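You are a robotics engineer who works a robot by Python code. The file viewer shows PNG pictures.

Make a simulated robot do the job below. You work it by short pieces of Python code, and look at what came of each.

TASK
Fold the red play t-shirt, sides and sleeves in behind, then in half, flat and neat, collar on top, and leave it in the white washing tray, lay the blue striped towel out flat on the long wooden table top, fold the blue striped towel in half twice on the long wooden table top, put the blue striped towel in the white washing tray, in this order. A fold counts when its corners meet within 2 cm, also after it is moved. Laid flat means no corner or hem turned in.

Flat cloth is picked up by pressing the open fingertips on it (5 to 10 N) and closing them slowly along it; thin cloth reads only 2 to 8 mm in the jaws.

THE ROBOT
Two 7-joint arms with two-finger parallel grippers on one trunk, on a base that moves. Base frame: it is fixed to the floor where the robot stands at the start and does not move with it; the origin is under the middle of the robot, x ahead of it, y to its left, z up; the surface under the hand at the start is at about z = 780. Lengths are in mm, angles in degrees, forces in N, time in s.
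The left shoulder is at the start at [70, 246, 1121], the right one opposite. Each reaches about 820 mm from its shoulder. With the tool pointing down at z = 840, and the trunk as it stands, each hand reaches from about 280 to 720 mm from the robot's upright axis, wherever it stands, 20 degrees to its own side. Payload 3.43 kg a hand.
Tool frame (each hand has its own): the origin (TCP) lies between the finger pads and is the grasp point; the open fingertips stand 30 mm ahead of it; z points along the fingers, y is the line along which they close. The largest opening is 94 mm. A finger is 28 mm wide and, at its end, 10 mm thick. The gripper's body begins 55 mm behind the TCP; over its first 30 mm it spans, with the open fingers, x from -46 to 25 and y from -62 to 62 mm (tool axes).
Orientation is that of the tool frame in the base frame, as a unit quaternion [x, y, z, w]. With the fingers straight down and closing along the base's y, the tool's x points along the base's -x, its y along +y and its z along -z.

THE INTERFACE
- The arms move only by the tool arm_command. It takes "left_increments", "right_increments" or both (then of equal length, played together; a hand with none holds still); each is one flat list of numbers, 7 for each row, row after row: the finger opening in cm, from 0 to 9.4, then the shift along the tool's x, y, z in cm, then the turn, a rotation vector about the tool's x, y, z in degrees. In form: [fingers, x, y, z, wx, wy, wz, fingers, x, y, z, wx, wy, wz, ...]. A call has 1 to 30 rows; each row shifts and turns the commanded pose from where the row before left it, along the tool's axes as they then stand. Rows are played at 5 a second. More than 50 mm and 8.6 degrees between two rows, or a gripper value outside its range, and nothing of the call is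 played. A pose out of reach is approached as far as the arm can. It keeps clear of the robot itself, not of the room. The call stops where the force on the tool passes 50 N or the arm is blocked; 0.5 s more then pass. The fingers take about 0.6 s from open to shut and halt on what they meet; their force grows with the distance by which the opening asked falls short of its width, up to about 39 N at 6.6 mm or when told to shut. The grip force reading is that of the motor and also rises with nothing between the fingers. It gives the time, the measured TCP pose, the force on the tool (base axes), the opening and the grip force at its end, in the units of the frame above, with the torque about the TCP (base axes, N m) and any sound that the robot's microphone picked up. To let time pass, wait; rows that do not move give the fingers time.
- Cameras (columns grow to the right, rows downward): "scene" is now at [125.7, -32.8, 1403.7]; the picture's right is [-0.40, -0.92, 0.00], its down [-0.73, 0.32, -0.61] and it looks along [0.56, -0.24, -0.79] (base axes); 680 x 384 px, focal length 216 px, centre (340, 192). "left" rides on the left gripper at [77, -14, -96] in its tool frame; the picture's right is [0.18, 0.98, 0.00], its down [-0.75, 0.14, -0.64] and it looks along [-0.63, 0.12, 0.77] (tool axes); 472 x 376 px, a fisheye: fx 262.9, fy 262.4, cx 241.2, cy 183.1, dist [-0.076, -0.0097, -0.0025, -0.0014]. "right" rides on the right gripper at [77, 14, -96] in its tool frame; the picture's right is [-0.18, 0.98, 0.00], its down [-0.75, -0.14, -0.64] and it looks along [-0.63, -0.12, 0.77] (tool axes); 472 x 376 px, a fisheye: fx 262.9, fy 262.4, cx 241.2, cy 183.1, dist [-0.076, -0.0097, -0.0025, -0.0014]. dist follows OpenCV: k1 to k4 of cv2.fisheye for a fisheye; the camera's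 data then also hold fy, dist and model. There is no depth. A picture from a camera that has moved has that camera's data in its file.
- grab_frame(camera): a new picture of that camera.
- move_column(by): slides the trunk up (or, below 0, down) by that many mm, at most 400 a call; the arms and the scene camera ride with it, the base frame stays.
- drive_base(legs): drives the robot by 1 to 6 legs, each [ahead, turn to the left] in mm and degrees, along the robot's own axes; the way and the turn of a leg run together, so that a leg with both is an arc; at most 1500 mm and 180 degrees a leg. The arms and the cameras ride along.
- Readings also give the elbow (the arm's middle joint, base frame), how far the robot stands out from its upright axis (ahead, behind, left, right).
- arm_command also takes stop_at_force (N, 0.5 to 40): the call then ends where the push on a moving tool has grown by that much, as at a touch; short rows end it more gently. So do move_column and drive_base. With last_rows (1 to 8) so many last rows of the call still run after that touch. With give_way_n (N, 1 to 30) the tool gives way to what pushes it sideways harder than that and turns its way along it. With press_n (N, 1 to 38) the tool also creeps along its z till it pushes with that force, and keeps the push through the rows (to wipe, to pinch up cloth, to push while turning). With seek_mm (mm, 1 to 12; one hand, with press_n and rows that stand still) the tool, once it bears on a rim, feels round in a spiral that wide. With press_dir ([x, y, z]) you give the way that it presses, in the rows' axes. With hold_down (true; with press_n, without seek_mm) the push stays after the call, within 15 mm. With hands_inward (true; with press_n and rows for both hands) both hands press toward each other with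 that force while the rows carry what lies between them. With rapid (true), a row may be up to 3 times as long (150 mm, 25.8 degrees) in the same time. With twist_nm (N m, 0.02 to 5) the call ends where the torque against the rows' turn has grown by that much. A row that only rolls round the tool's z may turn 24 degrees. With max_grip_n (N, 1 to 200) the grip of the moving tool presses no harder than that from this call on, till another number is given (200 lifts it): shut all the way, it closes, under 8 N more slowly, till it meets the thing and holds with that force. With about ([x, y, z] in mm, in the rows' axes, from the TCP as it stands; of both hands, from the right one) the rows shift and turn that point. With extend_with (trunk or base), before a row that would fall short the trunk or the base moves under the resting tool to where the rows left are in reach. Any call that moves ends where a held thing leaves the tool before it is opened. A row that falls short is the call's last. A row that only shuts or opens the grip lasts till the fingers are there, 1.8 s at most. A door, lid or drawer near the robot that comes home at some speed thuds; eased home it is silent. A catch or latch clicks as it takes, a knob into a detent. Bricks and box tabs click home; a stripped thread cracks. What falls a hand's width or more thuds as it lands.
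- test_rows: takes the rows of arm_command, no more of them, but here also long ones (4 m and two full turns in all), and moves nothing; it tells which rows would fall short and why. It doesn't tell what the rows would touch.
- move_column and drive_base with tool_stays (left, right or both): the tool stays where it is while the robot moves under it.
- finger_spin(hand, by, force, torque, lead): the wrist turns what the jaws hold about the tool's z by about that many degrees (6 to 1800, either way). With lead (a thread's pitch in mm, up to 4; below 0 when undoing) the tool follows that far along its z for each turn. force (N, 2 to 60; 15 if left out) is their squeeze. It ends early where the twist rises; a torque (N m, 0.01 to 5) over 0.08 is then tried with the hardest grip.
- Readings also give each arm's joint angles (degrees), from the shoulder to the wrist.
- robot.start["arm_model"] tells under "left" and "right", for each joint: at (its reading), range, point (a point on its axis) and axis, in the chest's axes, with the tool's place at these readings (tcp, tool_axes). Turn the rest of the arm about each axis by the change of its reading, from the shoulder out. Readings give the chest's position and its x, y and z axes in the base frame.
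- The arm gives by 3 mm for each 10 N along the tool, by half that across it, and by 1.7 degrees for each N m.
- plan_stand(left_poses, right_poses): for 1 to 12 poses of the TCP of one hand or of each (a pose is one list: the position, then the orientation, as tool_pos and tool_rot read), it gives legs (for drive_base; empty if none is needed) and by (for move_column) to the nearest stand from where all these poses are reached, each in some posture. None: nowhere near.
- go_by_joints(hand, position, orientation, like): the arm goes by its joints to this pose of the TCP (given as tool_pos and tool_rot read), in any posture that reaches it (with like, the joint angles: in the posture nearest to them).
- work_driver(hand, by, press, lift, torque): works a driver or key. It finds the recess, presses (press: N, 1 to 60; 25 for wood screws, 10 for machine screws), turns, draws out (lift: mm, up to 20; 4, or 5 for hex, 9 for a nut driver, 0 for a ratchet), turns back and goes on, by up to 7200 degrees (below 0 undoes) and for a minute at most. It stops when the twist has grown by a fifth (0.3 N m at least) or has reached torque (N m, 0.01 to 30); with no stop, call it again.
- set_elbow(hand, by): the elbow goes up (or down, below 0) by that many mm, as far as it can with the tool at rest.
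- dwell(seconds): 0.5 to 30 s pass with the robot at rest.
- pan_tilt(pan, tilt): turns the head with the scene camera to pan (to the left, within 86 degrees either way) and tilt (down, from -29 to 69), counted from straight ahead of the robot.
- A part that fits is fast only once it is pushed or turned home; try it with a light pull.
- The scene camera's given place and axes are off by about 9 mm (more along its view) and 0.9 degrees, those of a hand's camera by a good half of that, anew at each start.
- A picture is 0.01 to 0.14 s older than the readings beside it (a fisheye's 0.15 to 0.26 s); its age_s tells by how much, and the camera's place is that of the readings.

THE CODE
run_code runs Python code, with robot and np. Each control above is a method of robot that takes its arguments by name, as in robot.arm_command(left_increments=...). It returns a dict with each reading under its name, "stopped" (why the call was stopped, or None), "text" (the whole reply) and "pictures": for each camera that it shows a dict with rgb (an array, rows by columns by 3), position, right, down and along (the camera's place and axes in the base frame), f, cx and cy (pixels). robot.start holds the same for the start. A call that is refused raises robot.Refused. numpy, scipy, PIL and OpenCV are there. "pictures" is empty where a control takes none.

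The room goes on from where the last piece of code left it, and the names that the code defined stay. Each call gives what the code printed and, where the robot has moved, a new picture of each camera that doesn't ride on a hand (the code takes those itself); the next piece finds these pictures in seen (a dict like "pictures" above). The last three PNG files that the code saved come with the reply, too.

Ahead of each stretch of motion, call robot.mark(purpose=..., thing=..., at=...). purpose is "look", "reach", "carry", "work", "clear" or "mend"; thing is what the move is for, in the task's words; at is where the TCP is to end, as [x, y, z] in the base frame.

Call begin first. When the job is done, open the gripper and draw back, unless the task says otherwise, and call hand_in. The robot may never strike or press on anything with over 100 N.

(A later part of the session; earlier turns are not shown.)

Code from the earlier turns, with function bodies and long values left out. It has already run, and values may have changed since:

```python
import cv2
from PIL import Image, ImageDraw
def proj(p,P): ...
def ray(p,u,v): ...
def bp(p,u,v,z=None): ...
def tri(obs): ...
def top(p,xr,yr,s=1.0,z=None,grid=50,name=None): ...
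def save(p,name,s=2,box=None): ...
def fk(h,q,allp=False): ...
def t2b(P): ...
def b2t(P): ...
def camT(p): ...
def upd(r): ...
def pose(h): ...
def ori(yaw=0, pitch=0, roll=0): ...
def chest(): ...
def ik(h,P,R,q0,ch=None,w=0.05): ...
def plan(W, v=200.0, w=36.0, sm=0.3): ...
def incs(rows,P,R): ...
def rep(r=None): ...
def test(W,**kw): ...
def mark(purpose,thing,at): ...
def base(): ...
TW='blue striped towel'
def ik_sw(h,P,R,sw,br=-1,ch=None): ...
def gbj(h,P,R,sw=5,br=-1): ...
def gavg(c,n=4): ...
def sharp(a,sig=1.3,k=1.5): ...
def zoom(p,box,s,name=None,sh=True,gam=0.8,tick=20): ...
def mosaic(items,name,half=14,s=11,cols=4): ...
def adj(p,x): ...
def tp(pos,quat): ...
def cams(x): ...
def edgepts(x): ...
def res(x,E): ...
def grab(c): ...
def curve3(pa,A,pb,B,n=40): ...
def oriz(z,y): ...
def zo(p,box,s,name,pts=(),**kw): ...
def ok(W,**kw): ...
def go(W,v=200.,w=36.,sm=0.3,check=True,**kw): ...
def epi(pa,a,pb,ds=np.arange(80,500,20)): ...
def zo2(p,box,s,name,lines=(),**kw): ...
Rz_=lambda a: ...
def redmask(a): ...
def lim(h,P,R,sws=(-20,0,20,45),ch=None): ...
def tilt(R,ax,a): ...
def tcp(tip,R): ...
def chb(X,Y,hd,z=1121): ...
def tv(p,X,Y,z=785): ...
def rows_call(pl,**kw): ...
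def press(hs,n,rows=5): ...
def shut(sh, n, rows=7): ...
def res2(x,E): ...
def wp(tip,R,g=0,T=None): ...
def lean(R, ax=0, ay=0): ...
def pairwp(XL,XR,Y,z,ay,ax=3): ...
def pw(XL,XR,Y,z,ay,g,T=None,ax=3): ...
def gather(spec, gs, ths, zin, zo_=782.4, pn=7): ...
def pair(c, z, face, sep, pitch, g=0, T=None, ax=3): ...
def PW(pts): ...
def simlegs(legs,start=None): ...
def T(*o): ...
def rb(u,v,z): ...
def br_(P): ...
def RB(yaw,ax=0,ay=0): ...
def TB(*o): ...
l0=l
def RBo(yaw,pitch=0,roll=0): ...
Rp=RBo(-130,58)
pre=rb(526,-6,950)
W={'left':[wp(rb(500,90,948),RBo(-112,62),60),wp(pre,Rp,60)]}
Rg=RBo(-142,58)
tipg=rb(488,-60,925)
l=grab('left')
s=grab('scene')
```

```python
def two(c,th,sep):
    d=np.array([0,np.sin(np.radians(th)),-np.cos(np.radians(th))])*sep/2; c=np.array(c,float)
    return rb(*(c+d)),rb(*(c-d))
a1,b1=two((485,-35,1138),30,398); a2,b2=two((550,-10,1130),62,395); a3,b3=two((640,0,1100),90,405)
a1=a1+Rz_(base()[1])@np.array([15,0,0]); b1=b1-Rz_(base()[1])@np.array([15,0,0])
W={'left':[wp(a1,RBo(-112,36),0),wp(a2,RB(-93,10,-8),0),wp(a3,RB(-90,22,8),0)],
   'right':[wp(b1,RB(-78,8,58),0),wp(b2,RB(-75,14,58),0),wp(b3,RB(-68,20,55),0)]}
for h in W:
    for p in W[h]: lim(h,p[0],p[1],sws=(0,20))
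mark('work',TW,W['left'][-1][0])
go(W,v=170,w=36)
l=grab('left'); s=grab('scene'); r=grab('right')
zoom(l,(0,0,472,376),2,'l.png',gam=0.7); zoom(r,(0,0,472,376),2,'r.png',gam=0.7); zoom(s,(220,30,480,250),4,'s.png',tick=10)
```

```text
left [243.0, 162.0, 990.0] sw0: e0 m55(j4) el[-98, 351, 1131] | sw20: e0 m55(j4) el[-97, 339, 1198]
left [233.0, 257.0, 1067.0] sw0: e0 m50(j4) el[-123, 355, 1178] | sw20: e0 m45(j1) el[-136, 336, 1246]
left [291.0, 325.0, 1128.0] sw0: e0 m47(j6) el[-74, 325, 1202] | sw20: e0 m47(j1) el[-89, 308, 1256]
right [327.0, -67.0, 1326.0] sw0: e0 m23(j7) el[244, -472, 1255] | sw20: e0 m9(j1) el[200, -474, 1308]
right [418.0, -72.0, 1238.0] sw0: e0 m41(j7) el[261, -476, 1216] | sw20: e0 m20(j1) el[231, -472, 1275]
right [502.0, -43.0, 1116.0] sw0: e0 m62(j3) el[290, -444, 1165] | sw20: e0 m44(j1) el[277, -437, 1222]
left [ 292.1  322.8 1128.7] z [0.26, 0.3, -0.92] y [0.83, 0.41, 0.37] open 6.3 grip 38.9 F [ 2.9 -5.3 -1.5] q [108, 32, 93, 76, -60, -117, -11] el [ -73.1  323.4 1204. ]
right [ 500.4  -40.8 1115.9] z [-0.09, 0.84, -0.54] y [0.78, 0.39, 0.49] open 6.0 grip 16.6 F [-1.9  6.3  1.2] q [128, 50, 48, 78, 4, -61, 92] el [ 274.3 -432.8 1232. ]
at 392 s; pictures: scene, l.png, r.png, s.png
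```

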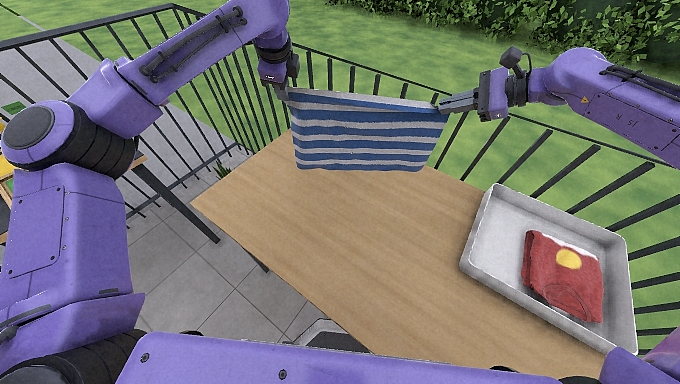

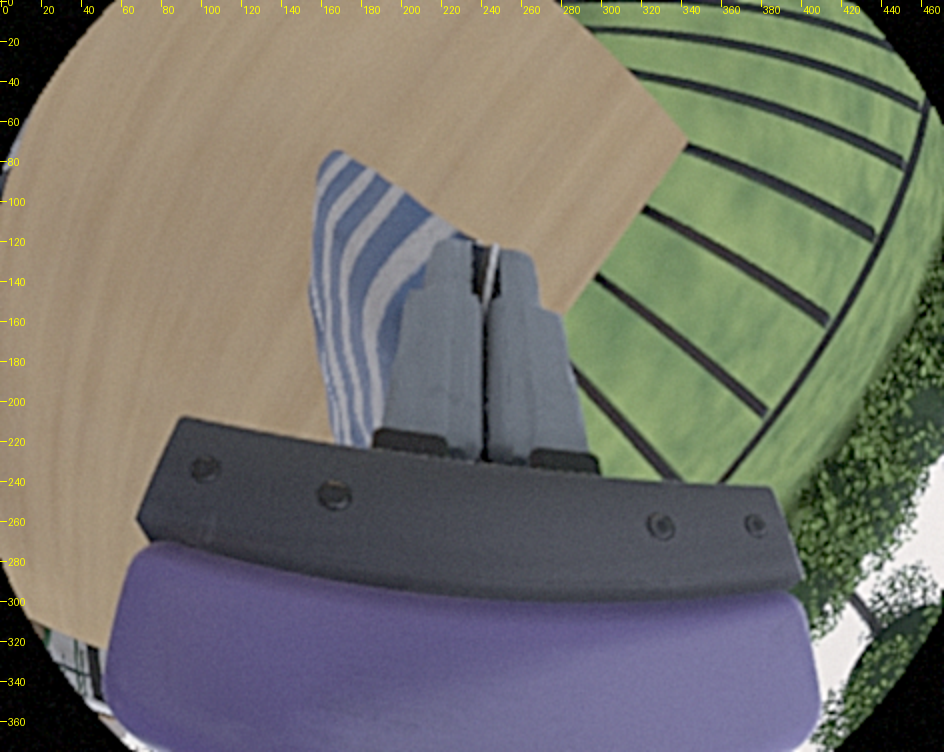

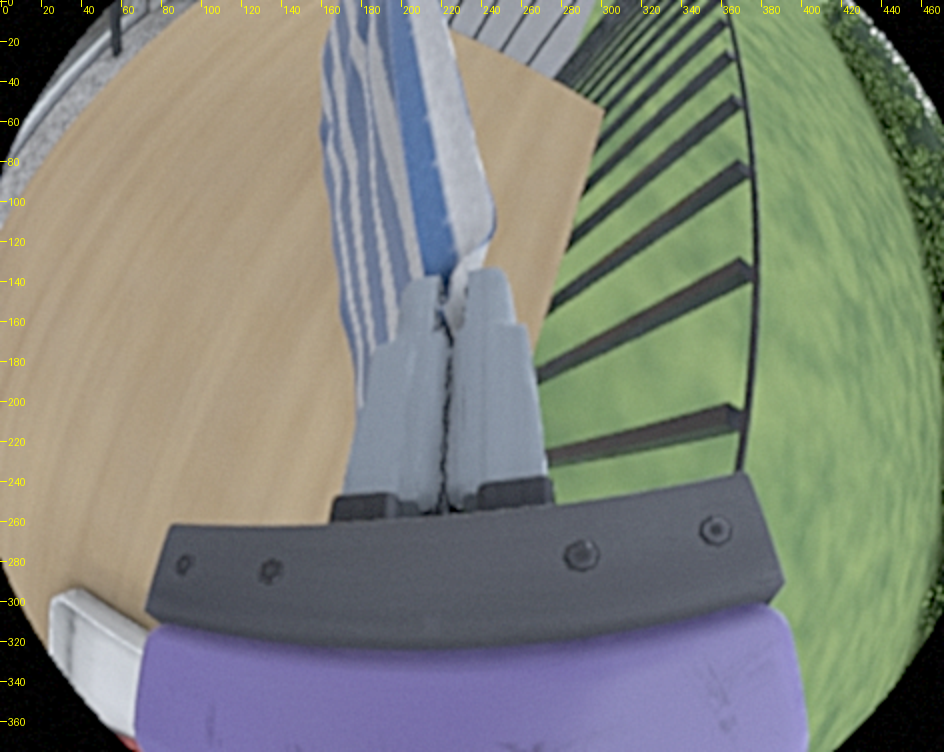

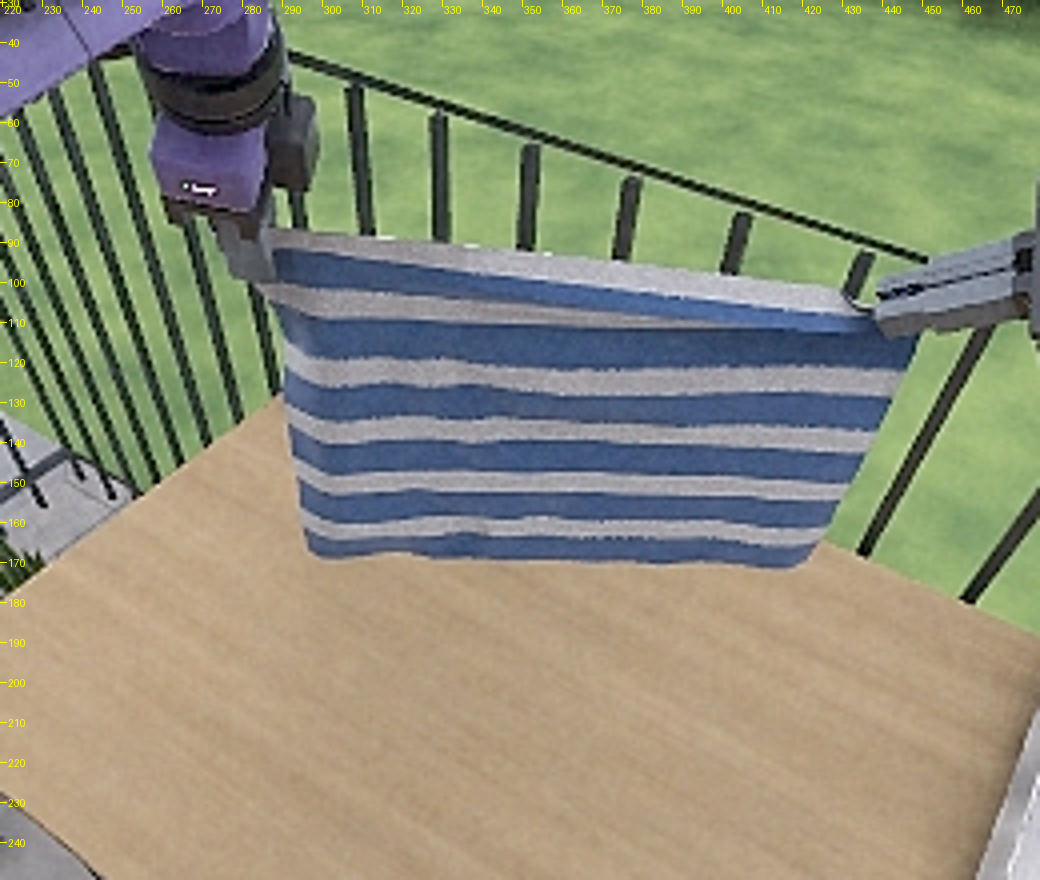

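```python
l=grab('left'); s=grab('scene')
def atu(p,u,v,U):
    o=br_(np.array(p['position'])); d=br_(np.array(p['position'])+ray(p,u,v))-o; return o+d*(U-o[0])/d[0]
for U in (630,645,660): print(atu(s,297,168,U).round(),atu(s,360,170,U).round(),atu(s,419,171,U).round())
TB((s,297,167),(l,167,74))
zoom(l,(130,50,300,230),4,'l.png',gam=0.7,tick=10)
def RA(yaw,tl): # right hand: corner bisector at azimuth yaw, fingers swung toward its left by tl
    return RBo(yaw,0,tl)
rows=[(668,1040,398,RB(-90,25,8),RB(-55,22,50)),(640,985,398,RB(-90,28,9),RB(-30,15,45)),(555,912,400,RB(-90,30,10),RB(5,3,36)),(465,840,403,RB(-90,30,12),RB(32,-10,25)),(415,800,405,RB(-90,30,12),RA(45,25)),(398,789,406,RB(-90,30,12),RA(45,25))]
W={'left':[wp(rb(u,sp/2,z+ (3 if z<800 else 0)),a,0) for u,z,sp,a,b in rows],'right':[wp(rb(u,-sp/2,z),b,0) for u,z,sp,a,b in rows]}
for h in W:
    for p in W[h]: lim(h,p[0],p[1],sws=(0,20))
print((Rz_(-base()[1])@RA(45,25)).round(2)); test(W,v=140)
```

```text
[630. 199. 841.] [630. -22. 857.] [ 630. -217.  874.]
[645. 204. 825.] [645. -23. 840.] [ 645. -223.  859.]
[660. 210. 808.] [660. -24. 824.] [ 660. -230.  843.]
[636.1 198.  841.6] [2. 2.]
left [316.0, 335.0, 1067.0] sw0: e0 m55(j3) el[-67, 328, 1173] | sw20: e0 m53(j1) el[-75, 314, 1229]
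left [290.0, 320.0, 1011.0] sw0: e0 m53(j4) el[-95, 348, 1145] | sw20: e0 m53(j4) el[-98, 334, 1213]
left [215.0, 278.0, 938.0] sw0: e0 m29(j4) el[-147, 369, 1112] | sw20: e0 m29(j4) el[-138, 356, 1195]
left [137.0, 234.0, 865.0] sw0: e0 m13(j4) el[-178, 374, 1086] | sw20: e0 m13(j4) el[-148, 364, 1174]
left [93.0, 210.0, 825.0] sw0: e0 m7(j4) el[-189, 374, 1076] | sw20: e0 m7(j4) el[-143, 365, 1159]
left [78.0, 202.0, 817.0] sw0: e0 m5(j4) el[-192, 374, 1075] | sw20: e0 m5(j4) el[-141, 365, 1157]
right [523.0, -25.0, 1058.0] sw0: e0 m59(j3) el[300, -423, 1143] | sw20: e0 m54(j1) el[292, -415, 1199]
right [501.0, -37.0, 1005.0] sw0: e0 m57(j3) el[300, -425, 1127] | sw20: e0 m58(j1) el[295, -416, 1185]
right [432.0, -74.0, 936.0] sw0: e0 m54(j4) el[290, -453, 1107] | sw20: e0 m54(j4) el[290, -440, 1174]
right [358.0, -112.0, 867.0] sw0: e0 m44(j4) el[282, -464, 1084] | sw20: e0 m44(j4) el[290, -447, 1157]
right [316.0, -133.0, 827.0] sw0: e0 m40(j4) el[281, -463, 1069] | sw20: e0 m40(j4) el[294, -441, 1143]
right [302.0, -142.0, 816.0] sw0: e0 m37(j4) el[275, -473, 1065] | sw20: e0 m37(j4) el[291, -449, 1140]
[[-0.7 -0.6 -0.3]
 [-0.7  0.6  0.3]
 [ 0.   0.4 -0.9]]
every row is in reach
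at 397 s; pictures: scene, l.png
```

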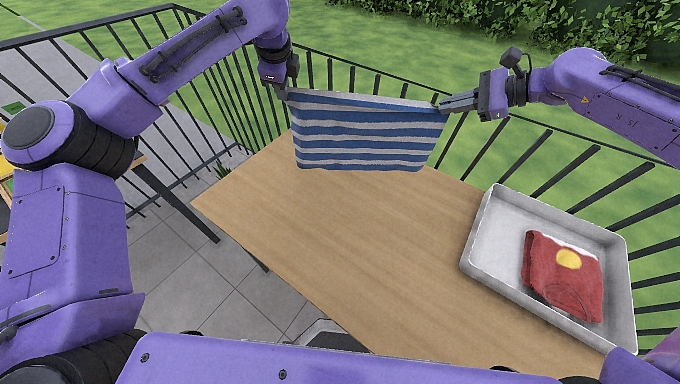

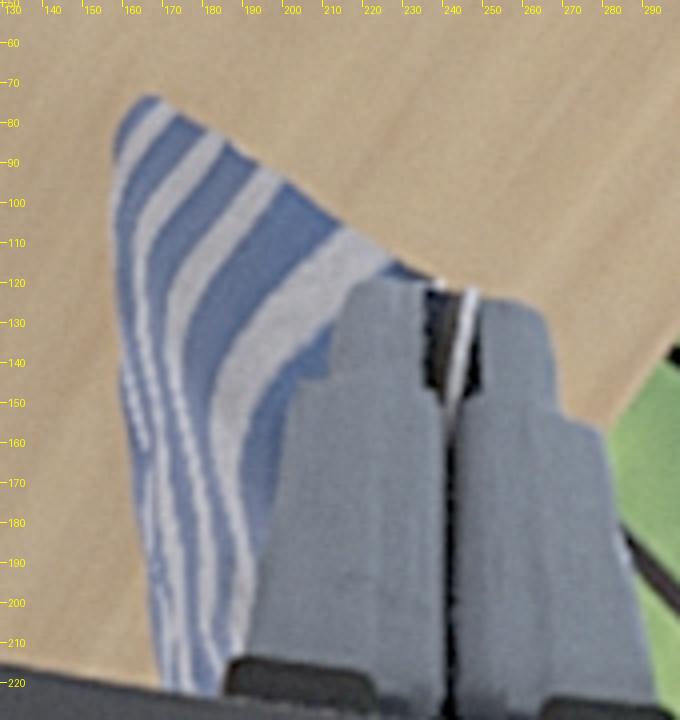

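```python
rows=[(696,1072,396,RB(-90,25,8),RB(-60,22,52)),(672,1020,396,RB(-90,28,9),RB(-40,18,47)),(580,935,399,RB(-90,30,10),RB(0,5,37)),(475,845,403,RB(-90,30,12),RB(32,-10,25)),(420,803,405,RB(-90,30,12),RA(45,25)),(400,790,406,RB(-90,30,12),RA(45,25))]
W={'left':[wp(rb(u,sp/2,z),a,0) for u,z,sp,a,b in rows],'right':[wp(rb(u-12,-sp/2,z),b,0) for u,z,sp,a,b in rows]}
mark('work',TW,W['left'][-1][0])
go(W,v=140)
l=gavg('left',3); s=gavg('scene',3); r=gavg('right',3)
zoom(l,(60,0,472,260),2.6,'l.png',gam=0.8); zoom(r,(0,0,400,260),2.6,'r.png',gam=0.8); zoom(s,(230,130,480,300),4.4,'s.png',tick=10)
```

```text
left [ 80.7 201.4 815.5] z [0.34, 0.4, -0.85] y [0.8, 0.34, 0.49] open 6.3 grip 39.1 F [ 4.3 -4.9  0.6] q [79, 58, 69, 138, -116, -103, 30] el [-187.6  372.9 1076. ]
right [ 292.5 -147.3  819.7] z [-0.41, 0.12, -0.9] y [-0.87, 0.24, 0.43] open 2.1 grip 39.4 F [-2.8  7.8  4.1] q [109, 56, 45, 110, -40, -71, 10] el [ 288.9 -449.1 1161. ]
at 403 s; pictures: scene, l.png, r.png, s.png
```

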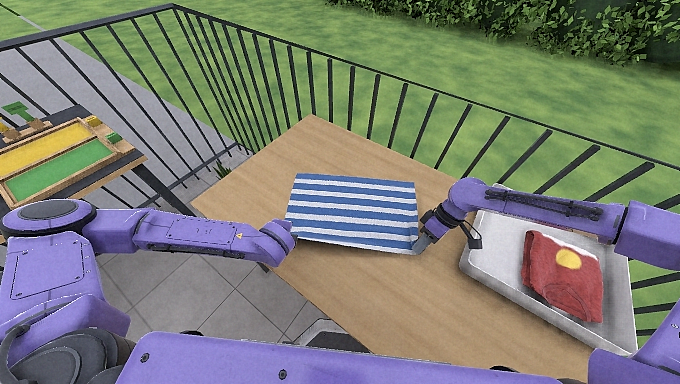

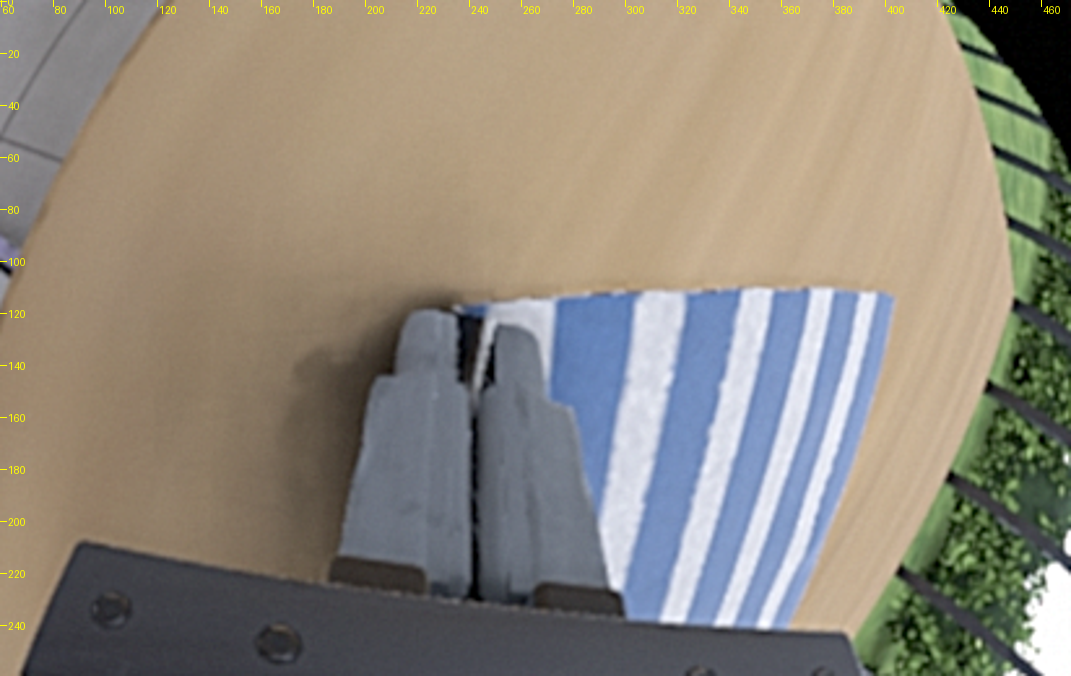

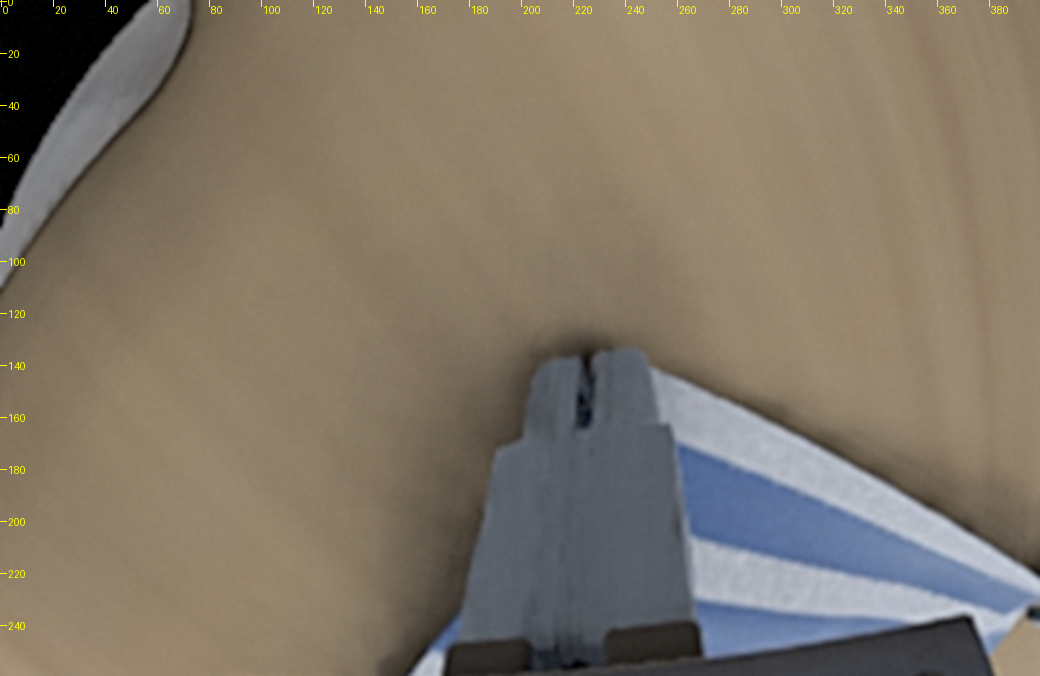

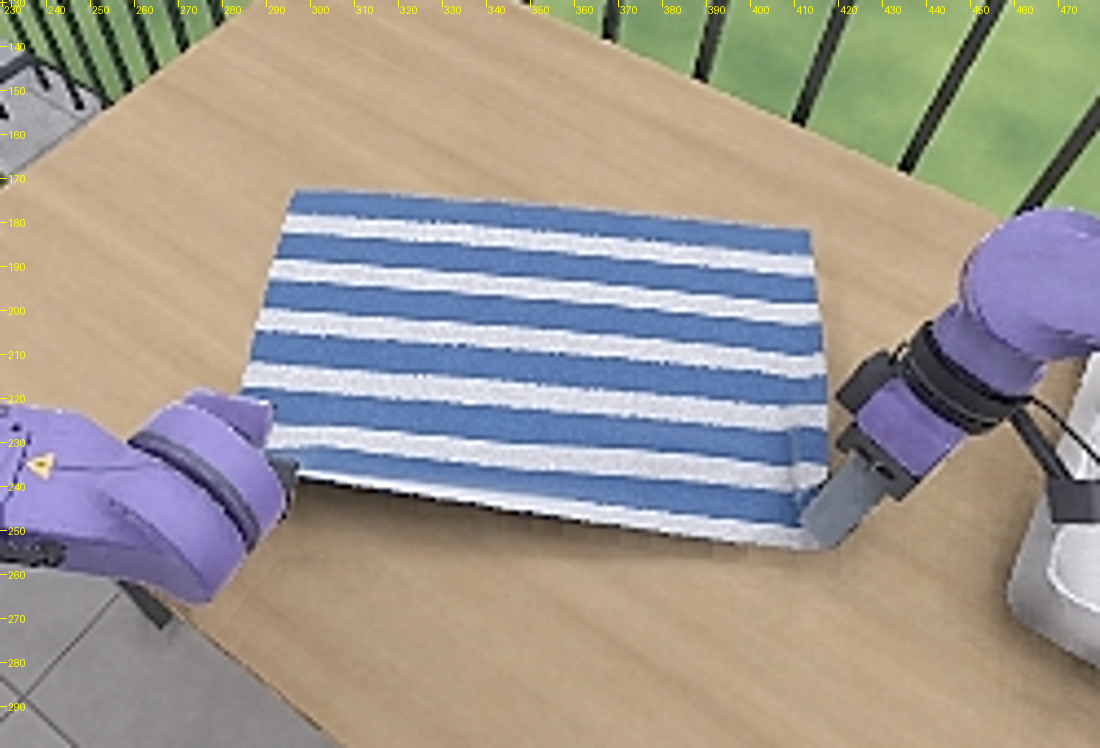

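```python
RL=RB(-90,30,12); RR=RA(45,25)
W={'left':[wp(rb(400,199,790),RL,0,0.4),wp(rb(399,199,791),RL,18,0.6),wp(rb(360,215,793),RB(-90,18,12),18,0.8),wp(rb(375,225,880),RB(-90,8,6),30,0.7)],
   'right':[wp(rb(388,-198,790),RR,0,0.4),wp(rb(387,-198,791),RR,18,0.6),wp(rb(362,-222,794),RA(48,18),18,0.8),wp(rb(375,-225,880),RA(65,8),30,0.7)]}
mark('clear',TW,W['left'][-1][0])
go(W,v=120)
l=gavg('left',3); s=gavg('scene',3); r=gavg('right',3)
zoom(l,(60,0,472,260),2.6,'l.png',gam=0.8); zoom(r,(0,0,400,260),2.6,'r.png',gam=0.8); zoom(s,(230,130,480,300),4.4,'s.png',tick=10)
```

```text
left [ 54.8 219.1 908.6] z [0.07, 0.16, -0.98] y [0.87, 0.48, 0.14] open 29.1 grip 0.1 F [-0.3  0.6 -0.5] q [94, 68, 81, 138, -69, -106, 13] el [-234.6  378.9 1126. ]
right [ 285.3 -169.1  908.3] z [-0.13, -0.03, -0.99] y [-0.99, -0.08, 0.14] open 29.1 grip 0.0 F [0.1 0.3 0. ] q [129, 60, 43, 126, -48, -86, 14] el [ 263.6 -478.2 1206. ]
at 407 s; pictures: scene, l.png, r.png, s.png
```

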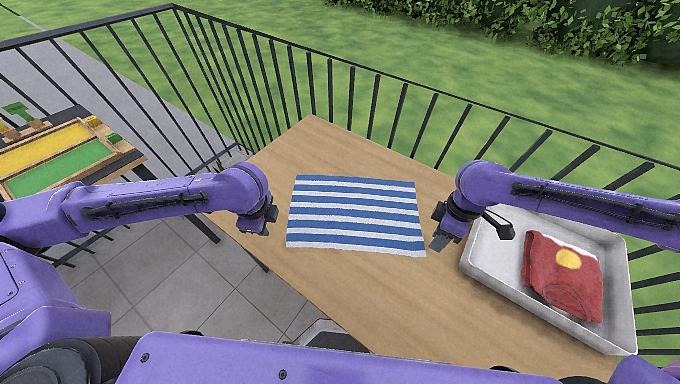

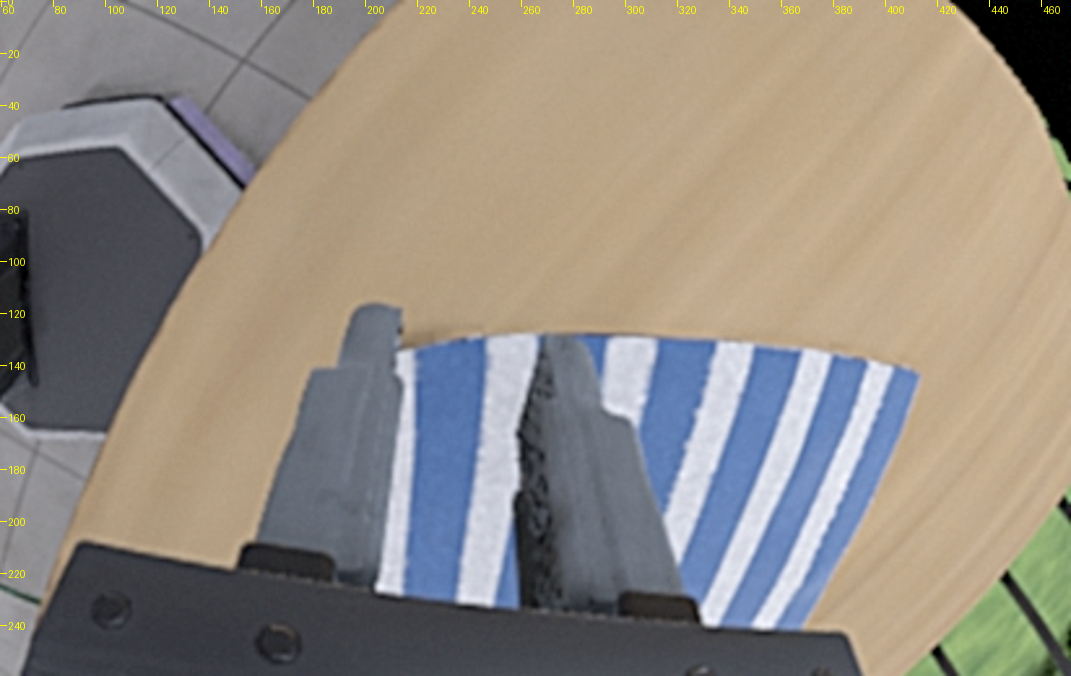

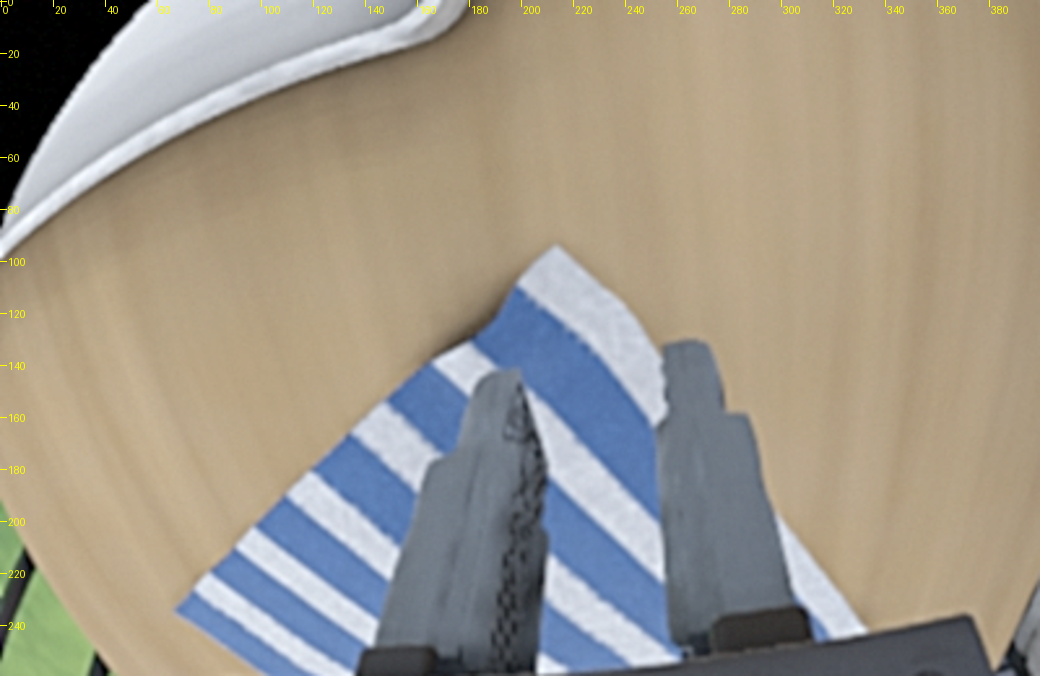

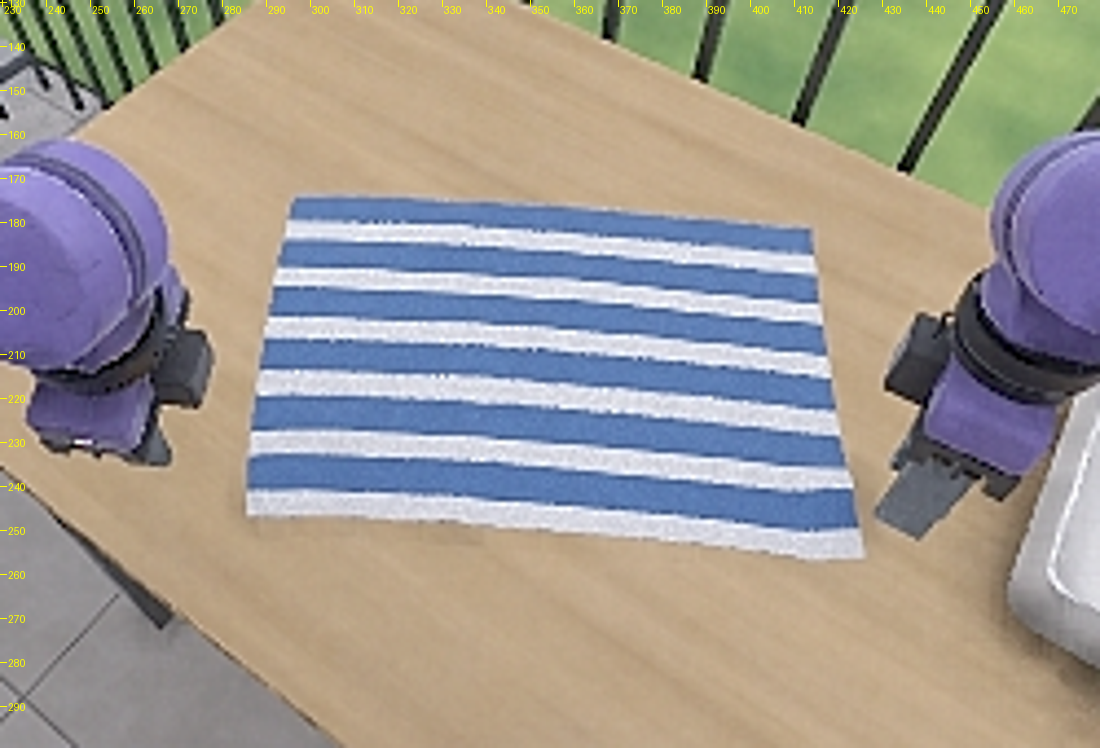

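```python
def topr(p,ur,vr,sc=1.0,z=782,grid=20,name=None,pts=()):
    us=np.arange(ur[1],ur[0],-1/sc); vs=np.arange(vr[1],vr[0],-1/sc)
    U,V=np.meshgrid(us,vs,indexing='ij'); (x,y),h=base(); c,sn=np.cos(np.radians(h)),np.sin(np.radians(h))
    uv=proj(p,np.stack([x+c*U-sn*V,y+sn*U+c*V,np.full_like(U,z)],-1)).astype(np.float32)
    im=Image.fromarray(cv2.remap(p['rgb'],uv[...,0],uv[...,1],cv2.INTER_CUBIC)); d=ImageDraw.Draw(im,'RGBA')
    for a in range(int(np.ceil(ur[0]/grid))*grid,int(ur[1]),grid):
        d.line([(0,(ur[1]-a)*sc),(im.width,(ur[1]-a)*sc)],fill=(0,0,0,45)); d.text((2,(ur[1]-a)*sc-10),str(a),fill=(255,255,0,255))
    for b in range(int(np.ceil(vr[0]/grid))*grid,int(vr[1]),grid):
        d.line([((vr[1]-b)*sc,0),((vr[1]-b)*sc,im.height)],fill=(0,0,0,45)); d.text(((vr[1]-b)*sc+2,2),str(b),fill=(255,255,0,255))
    for q in pts:
        X,Y=(vr[1]-q[1])*sc,(ur[1]-q[0])*sc; d.ellipse([X-3,Y-3,X+3,Y+3],outline=(255,0,0,255))
    if name: im.save(name)
    return im
def bpr(p,u,v,z=782): return br_(bp(p,u,v,z)).round(1)
s=gavg('scene',6)
topr(s,(340,700),(-260,260),2.3,name='s.png')
print('scene',bpr(s,285.3,246),bpr(s,425.3,255.7),bpr(s,413.3,181),bpr(s,296,174))
print('right',bpr(r,213,93),bpr(r,66,234),'left',bpr(l,412.5,142.5))
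topr(r,(340,700),(-260,0),2.3,name='r.png'); topr(l,(340,700),(0,260),2.3,name='l.png')
```

```text
scene [365.9 186.5 782. ] [ 377.6 -232.9  782. ] [ 664.6 -227.8  782. ] [652.7 216.4 782. ]
right [ 374.6 -235.8  782. ] [ 658.1 -230.2  782. ] left [644.2 216.2 782. ]
at 407 s; pictures: s.png, r.png, l.png
```

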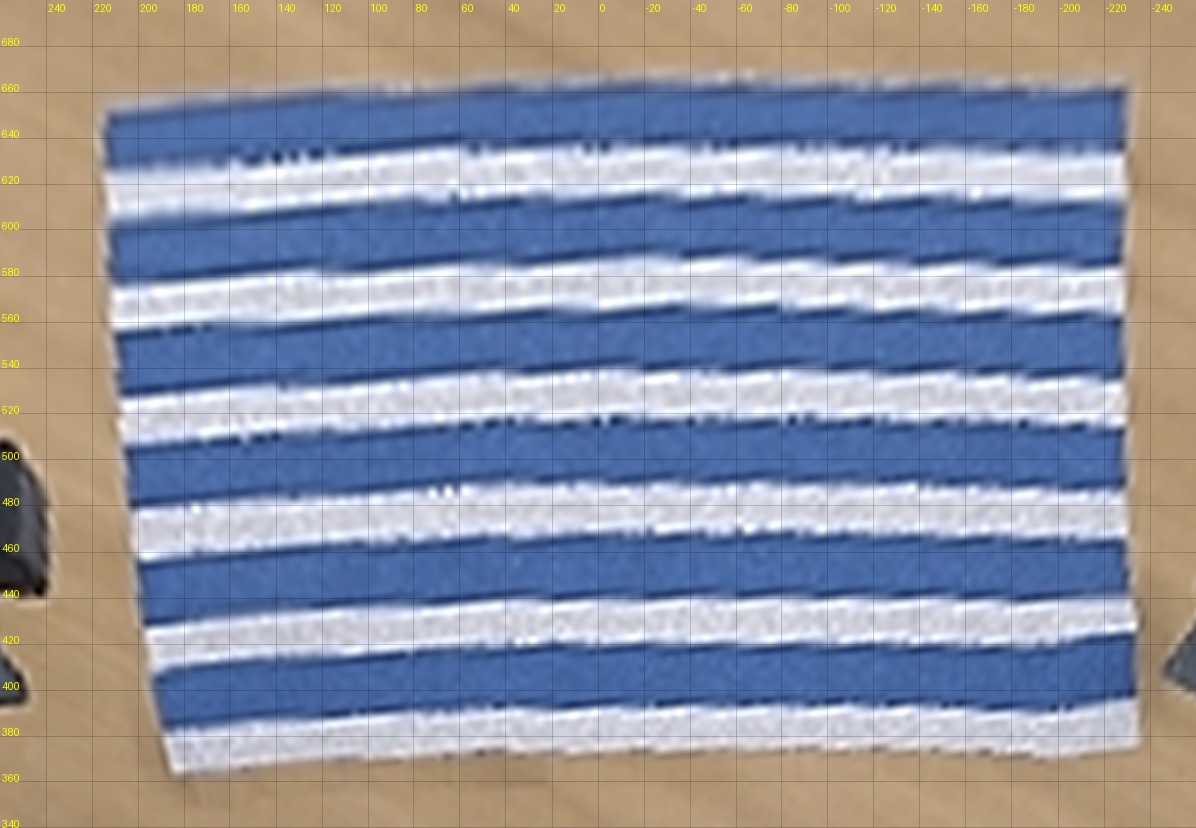

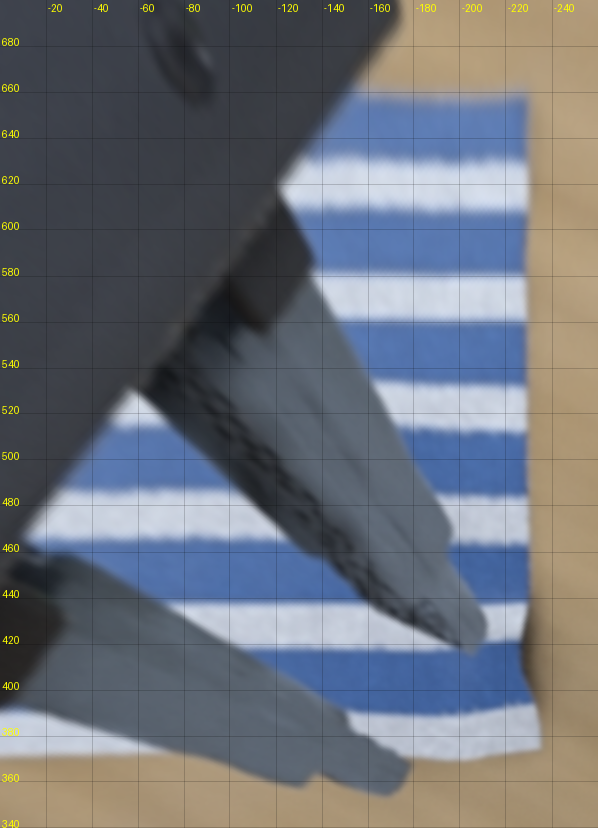

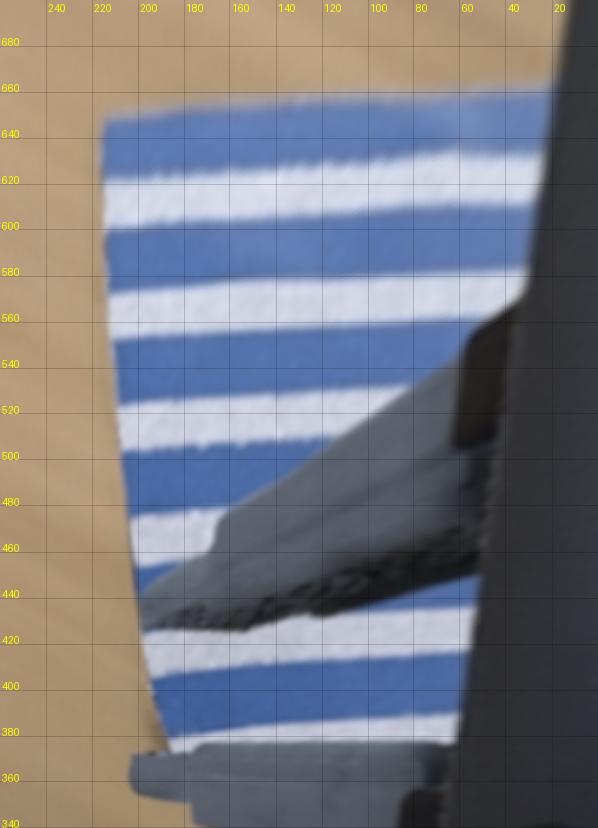

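```python
RL=RB(-90); RR=RB(90)
mark('work',TW,rb(379,198,811))
go({'left':[wp(rb(378,175,820),RL,0),wp(rb(379,168,785),RL,0,0.5)],'right':[wp(rb(384,-219,820),RR,0),wp(rb(387,-217,785),RR,0,0.5)]},v=130)
r=press(['left','right'],3,7)
PL,PR=pose('left')[0],pose('right')[0]
d=lambda u,v: Rz_(base()[1])@np.array([u,v,0.])
pl={'left':[(PL+d(0,28*k/6),RL,0) for k in range(1,7)],'right':[(PR+d(-3*k/6,0),RR,0) for k in range(1,7)]}
r=rows_call(pl,press_n=3); rep(r)
print(br_(pose('left')[0]).round(1),br_(pose('right')[0]).round(1))
l=gavg('left',3); s=gavg('scene',4); r=gavg('right',3)
topr(s,(340,700),(-260,260),2.2,name='s.png'); zoom(l,(120,60,440,240),3,'l.png'); zoom(r,(30,60,350,240),3,'r.png')
```

```text
left [ 88.8 174.4 814.7] z [0.0, 0.0, -1.0] y [0.87, 0.49, 0.0] open 0.0 grip 30.5 F [-0.9  0.5  0.3] q [81, 55, 79, 125, -78, -93, 10] el [-171.4  371.8 1084. ]
right [ 286.3 -155.9  815.4] z [0.0, 0.0, -1.0] y [-0.87, -0.5, -0.0] open 0.0 grip 30.5 F [ 0.4 -0.9  0.9] q [113, 55, 43, 126, -76, -71, -4] el [ 287.4 -447.5 1173. ]
left [ 88.7 174.5 812.3] z [0.0, 0.0, -1.0] y [0.87, 0.49, 0.0] open 0.0 grip 30.5 F [0.4 1.  3.5] q [80, 55, 78, 125, -78, -92, 10] el [-170.5  372.1 1083. ]
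right [ 286.4 -155.8  813.4] z [0.0, 0.0, -1.0] y [-0.87, -0.5, -0.0] open 0.0 grip 30.2 F [ 0.7 -0.3  0.8] q [113, 55, 43, 125, -76, -71, -4] el [ 288.  -446.3 1172. ]
left [ 74.9 198.2 812.3] z [-0.0, -0.0, -1.0] y [0.87, 0.5, -0.01] open 0.0 grip 30.3 F [ 0.9 -1.8  2.4] q [81, 60, 78, 126, -78, -91, 5] el [-197.   376.2 1088. ]
right [ 284.  -156.9  811.7] z [-0.0, -0.0, -1.0] y [-0.87, -0.49, 0.0] open 0.0 grip 30.9 F [1.3 0.5 2.9] q [113, 55, 43, 125, -76, -70, -4] el [ 287.7 -445.3 1172. ]
[378.4 195.6 812.3] [ 384.2 -216.5  811.7]
at 412 s; pictures: scene, s.png, l.png, r.png
```

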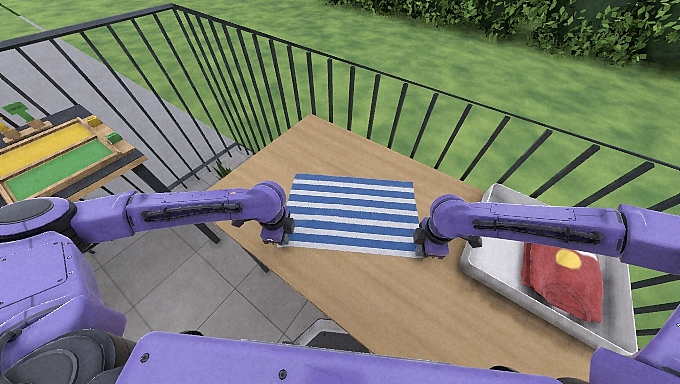

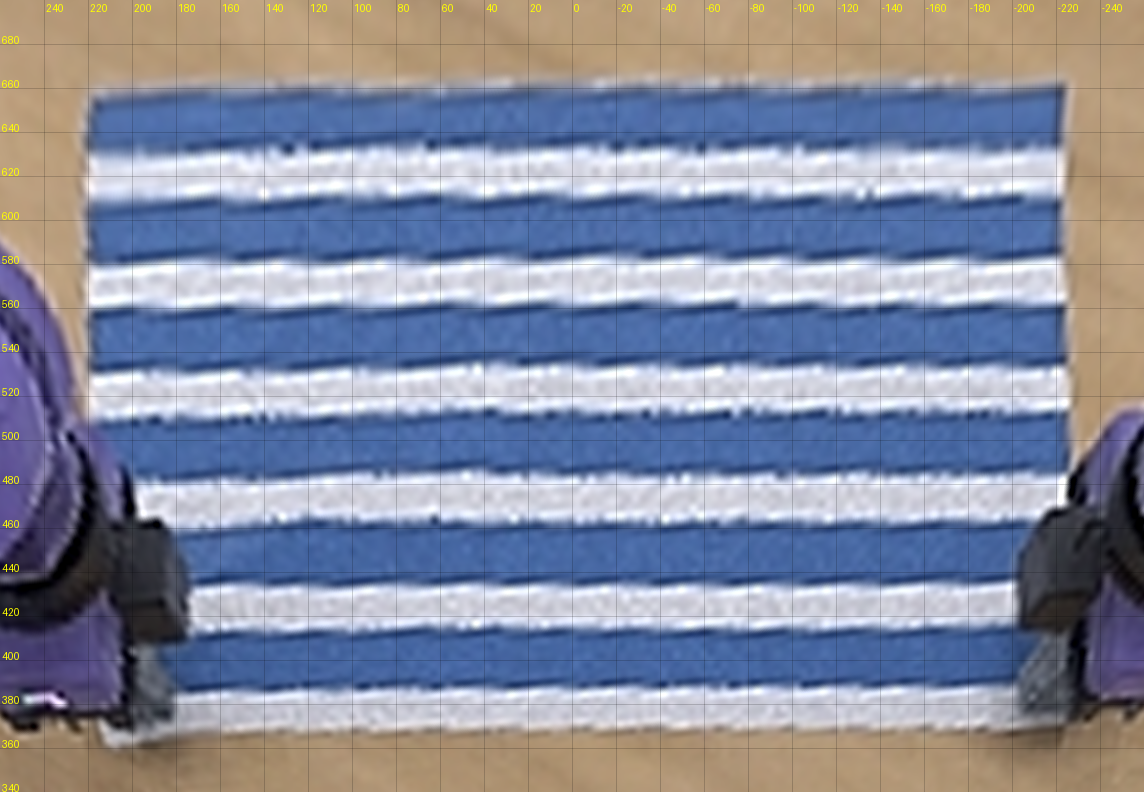

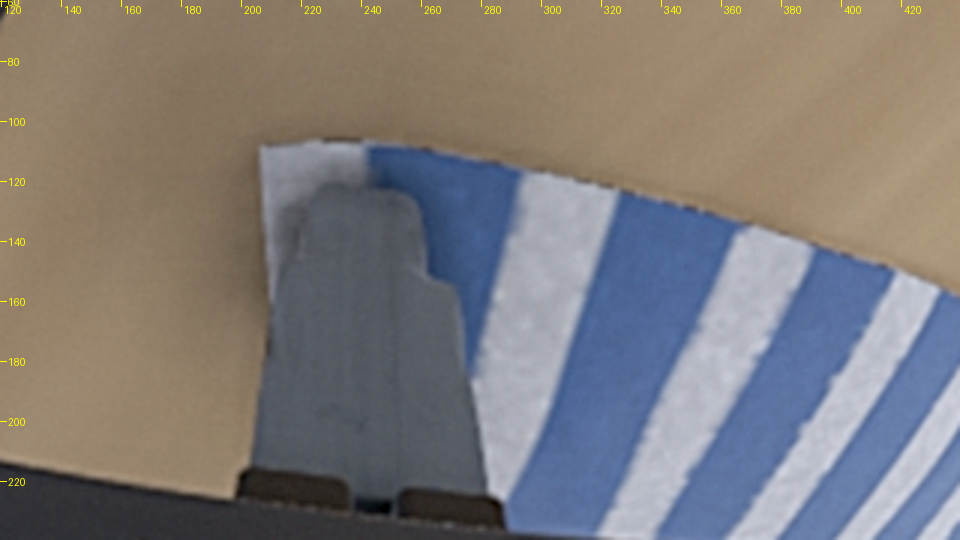

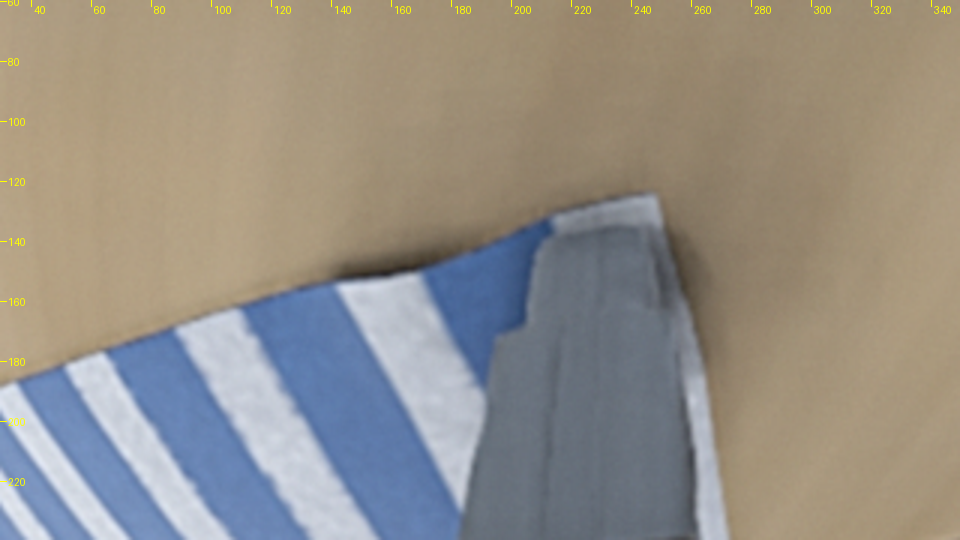

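```python
print('NL',bpr(l,206.5,108),'NR',bpr(r,248,124))
mark('reach',TW,rb(640,204,875))
go({'left':[wp(rb(378.4,195.6,812),RL,0,0.5),wp(rb(480,215,870),RL,20),wp(rb(632,206,845),RL,32)],'right':[wp(rb(384.2,-216.5,812),RR,0,0.5),wp(rb(480,-225,870),RR,20),wp(rb(636,-210,845),RR,32)]},v=190)
l=gavg('left',3); s=gavg('scene',4); r=gavg('right',3)
topr(s,(340,700),(-260,260),2.2,name='s.png'); topr(l,(340,700),(100,260),3,name='l.png'); topr(r,(340,700),(-260,-100),3,name='r.png')
```

```text
NL [357.3 212.8 782. ] NR [ 370.9 -234.8  782. ]
left [289.5 334.2 875.2] z [0.0, -0.0, -1.0] y [0.87, 0.5, 0.0] open 31.8 grip 0.0 F [-0.4 -0.7  0. ] q [86, 28, 88, 60, -60, -102, -27] el [ -44.7  316.7 1099. ]
right [498.6 -26.  874.7] z [0.0, 0.0, -1.0] y [-0.87, -0.5, -0.0] open 32.1 grip 0.1 F [-0.2 -0.2 -0.1] q [100, 24, 58, 59, -42, -86, -37] el [ 306.2 -286.2 1155. ]
at 415 s; pictures: scene, s.png, l.png, r.png
```

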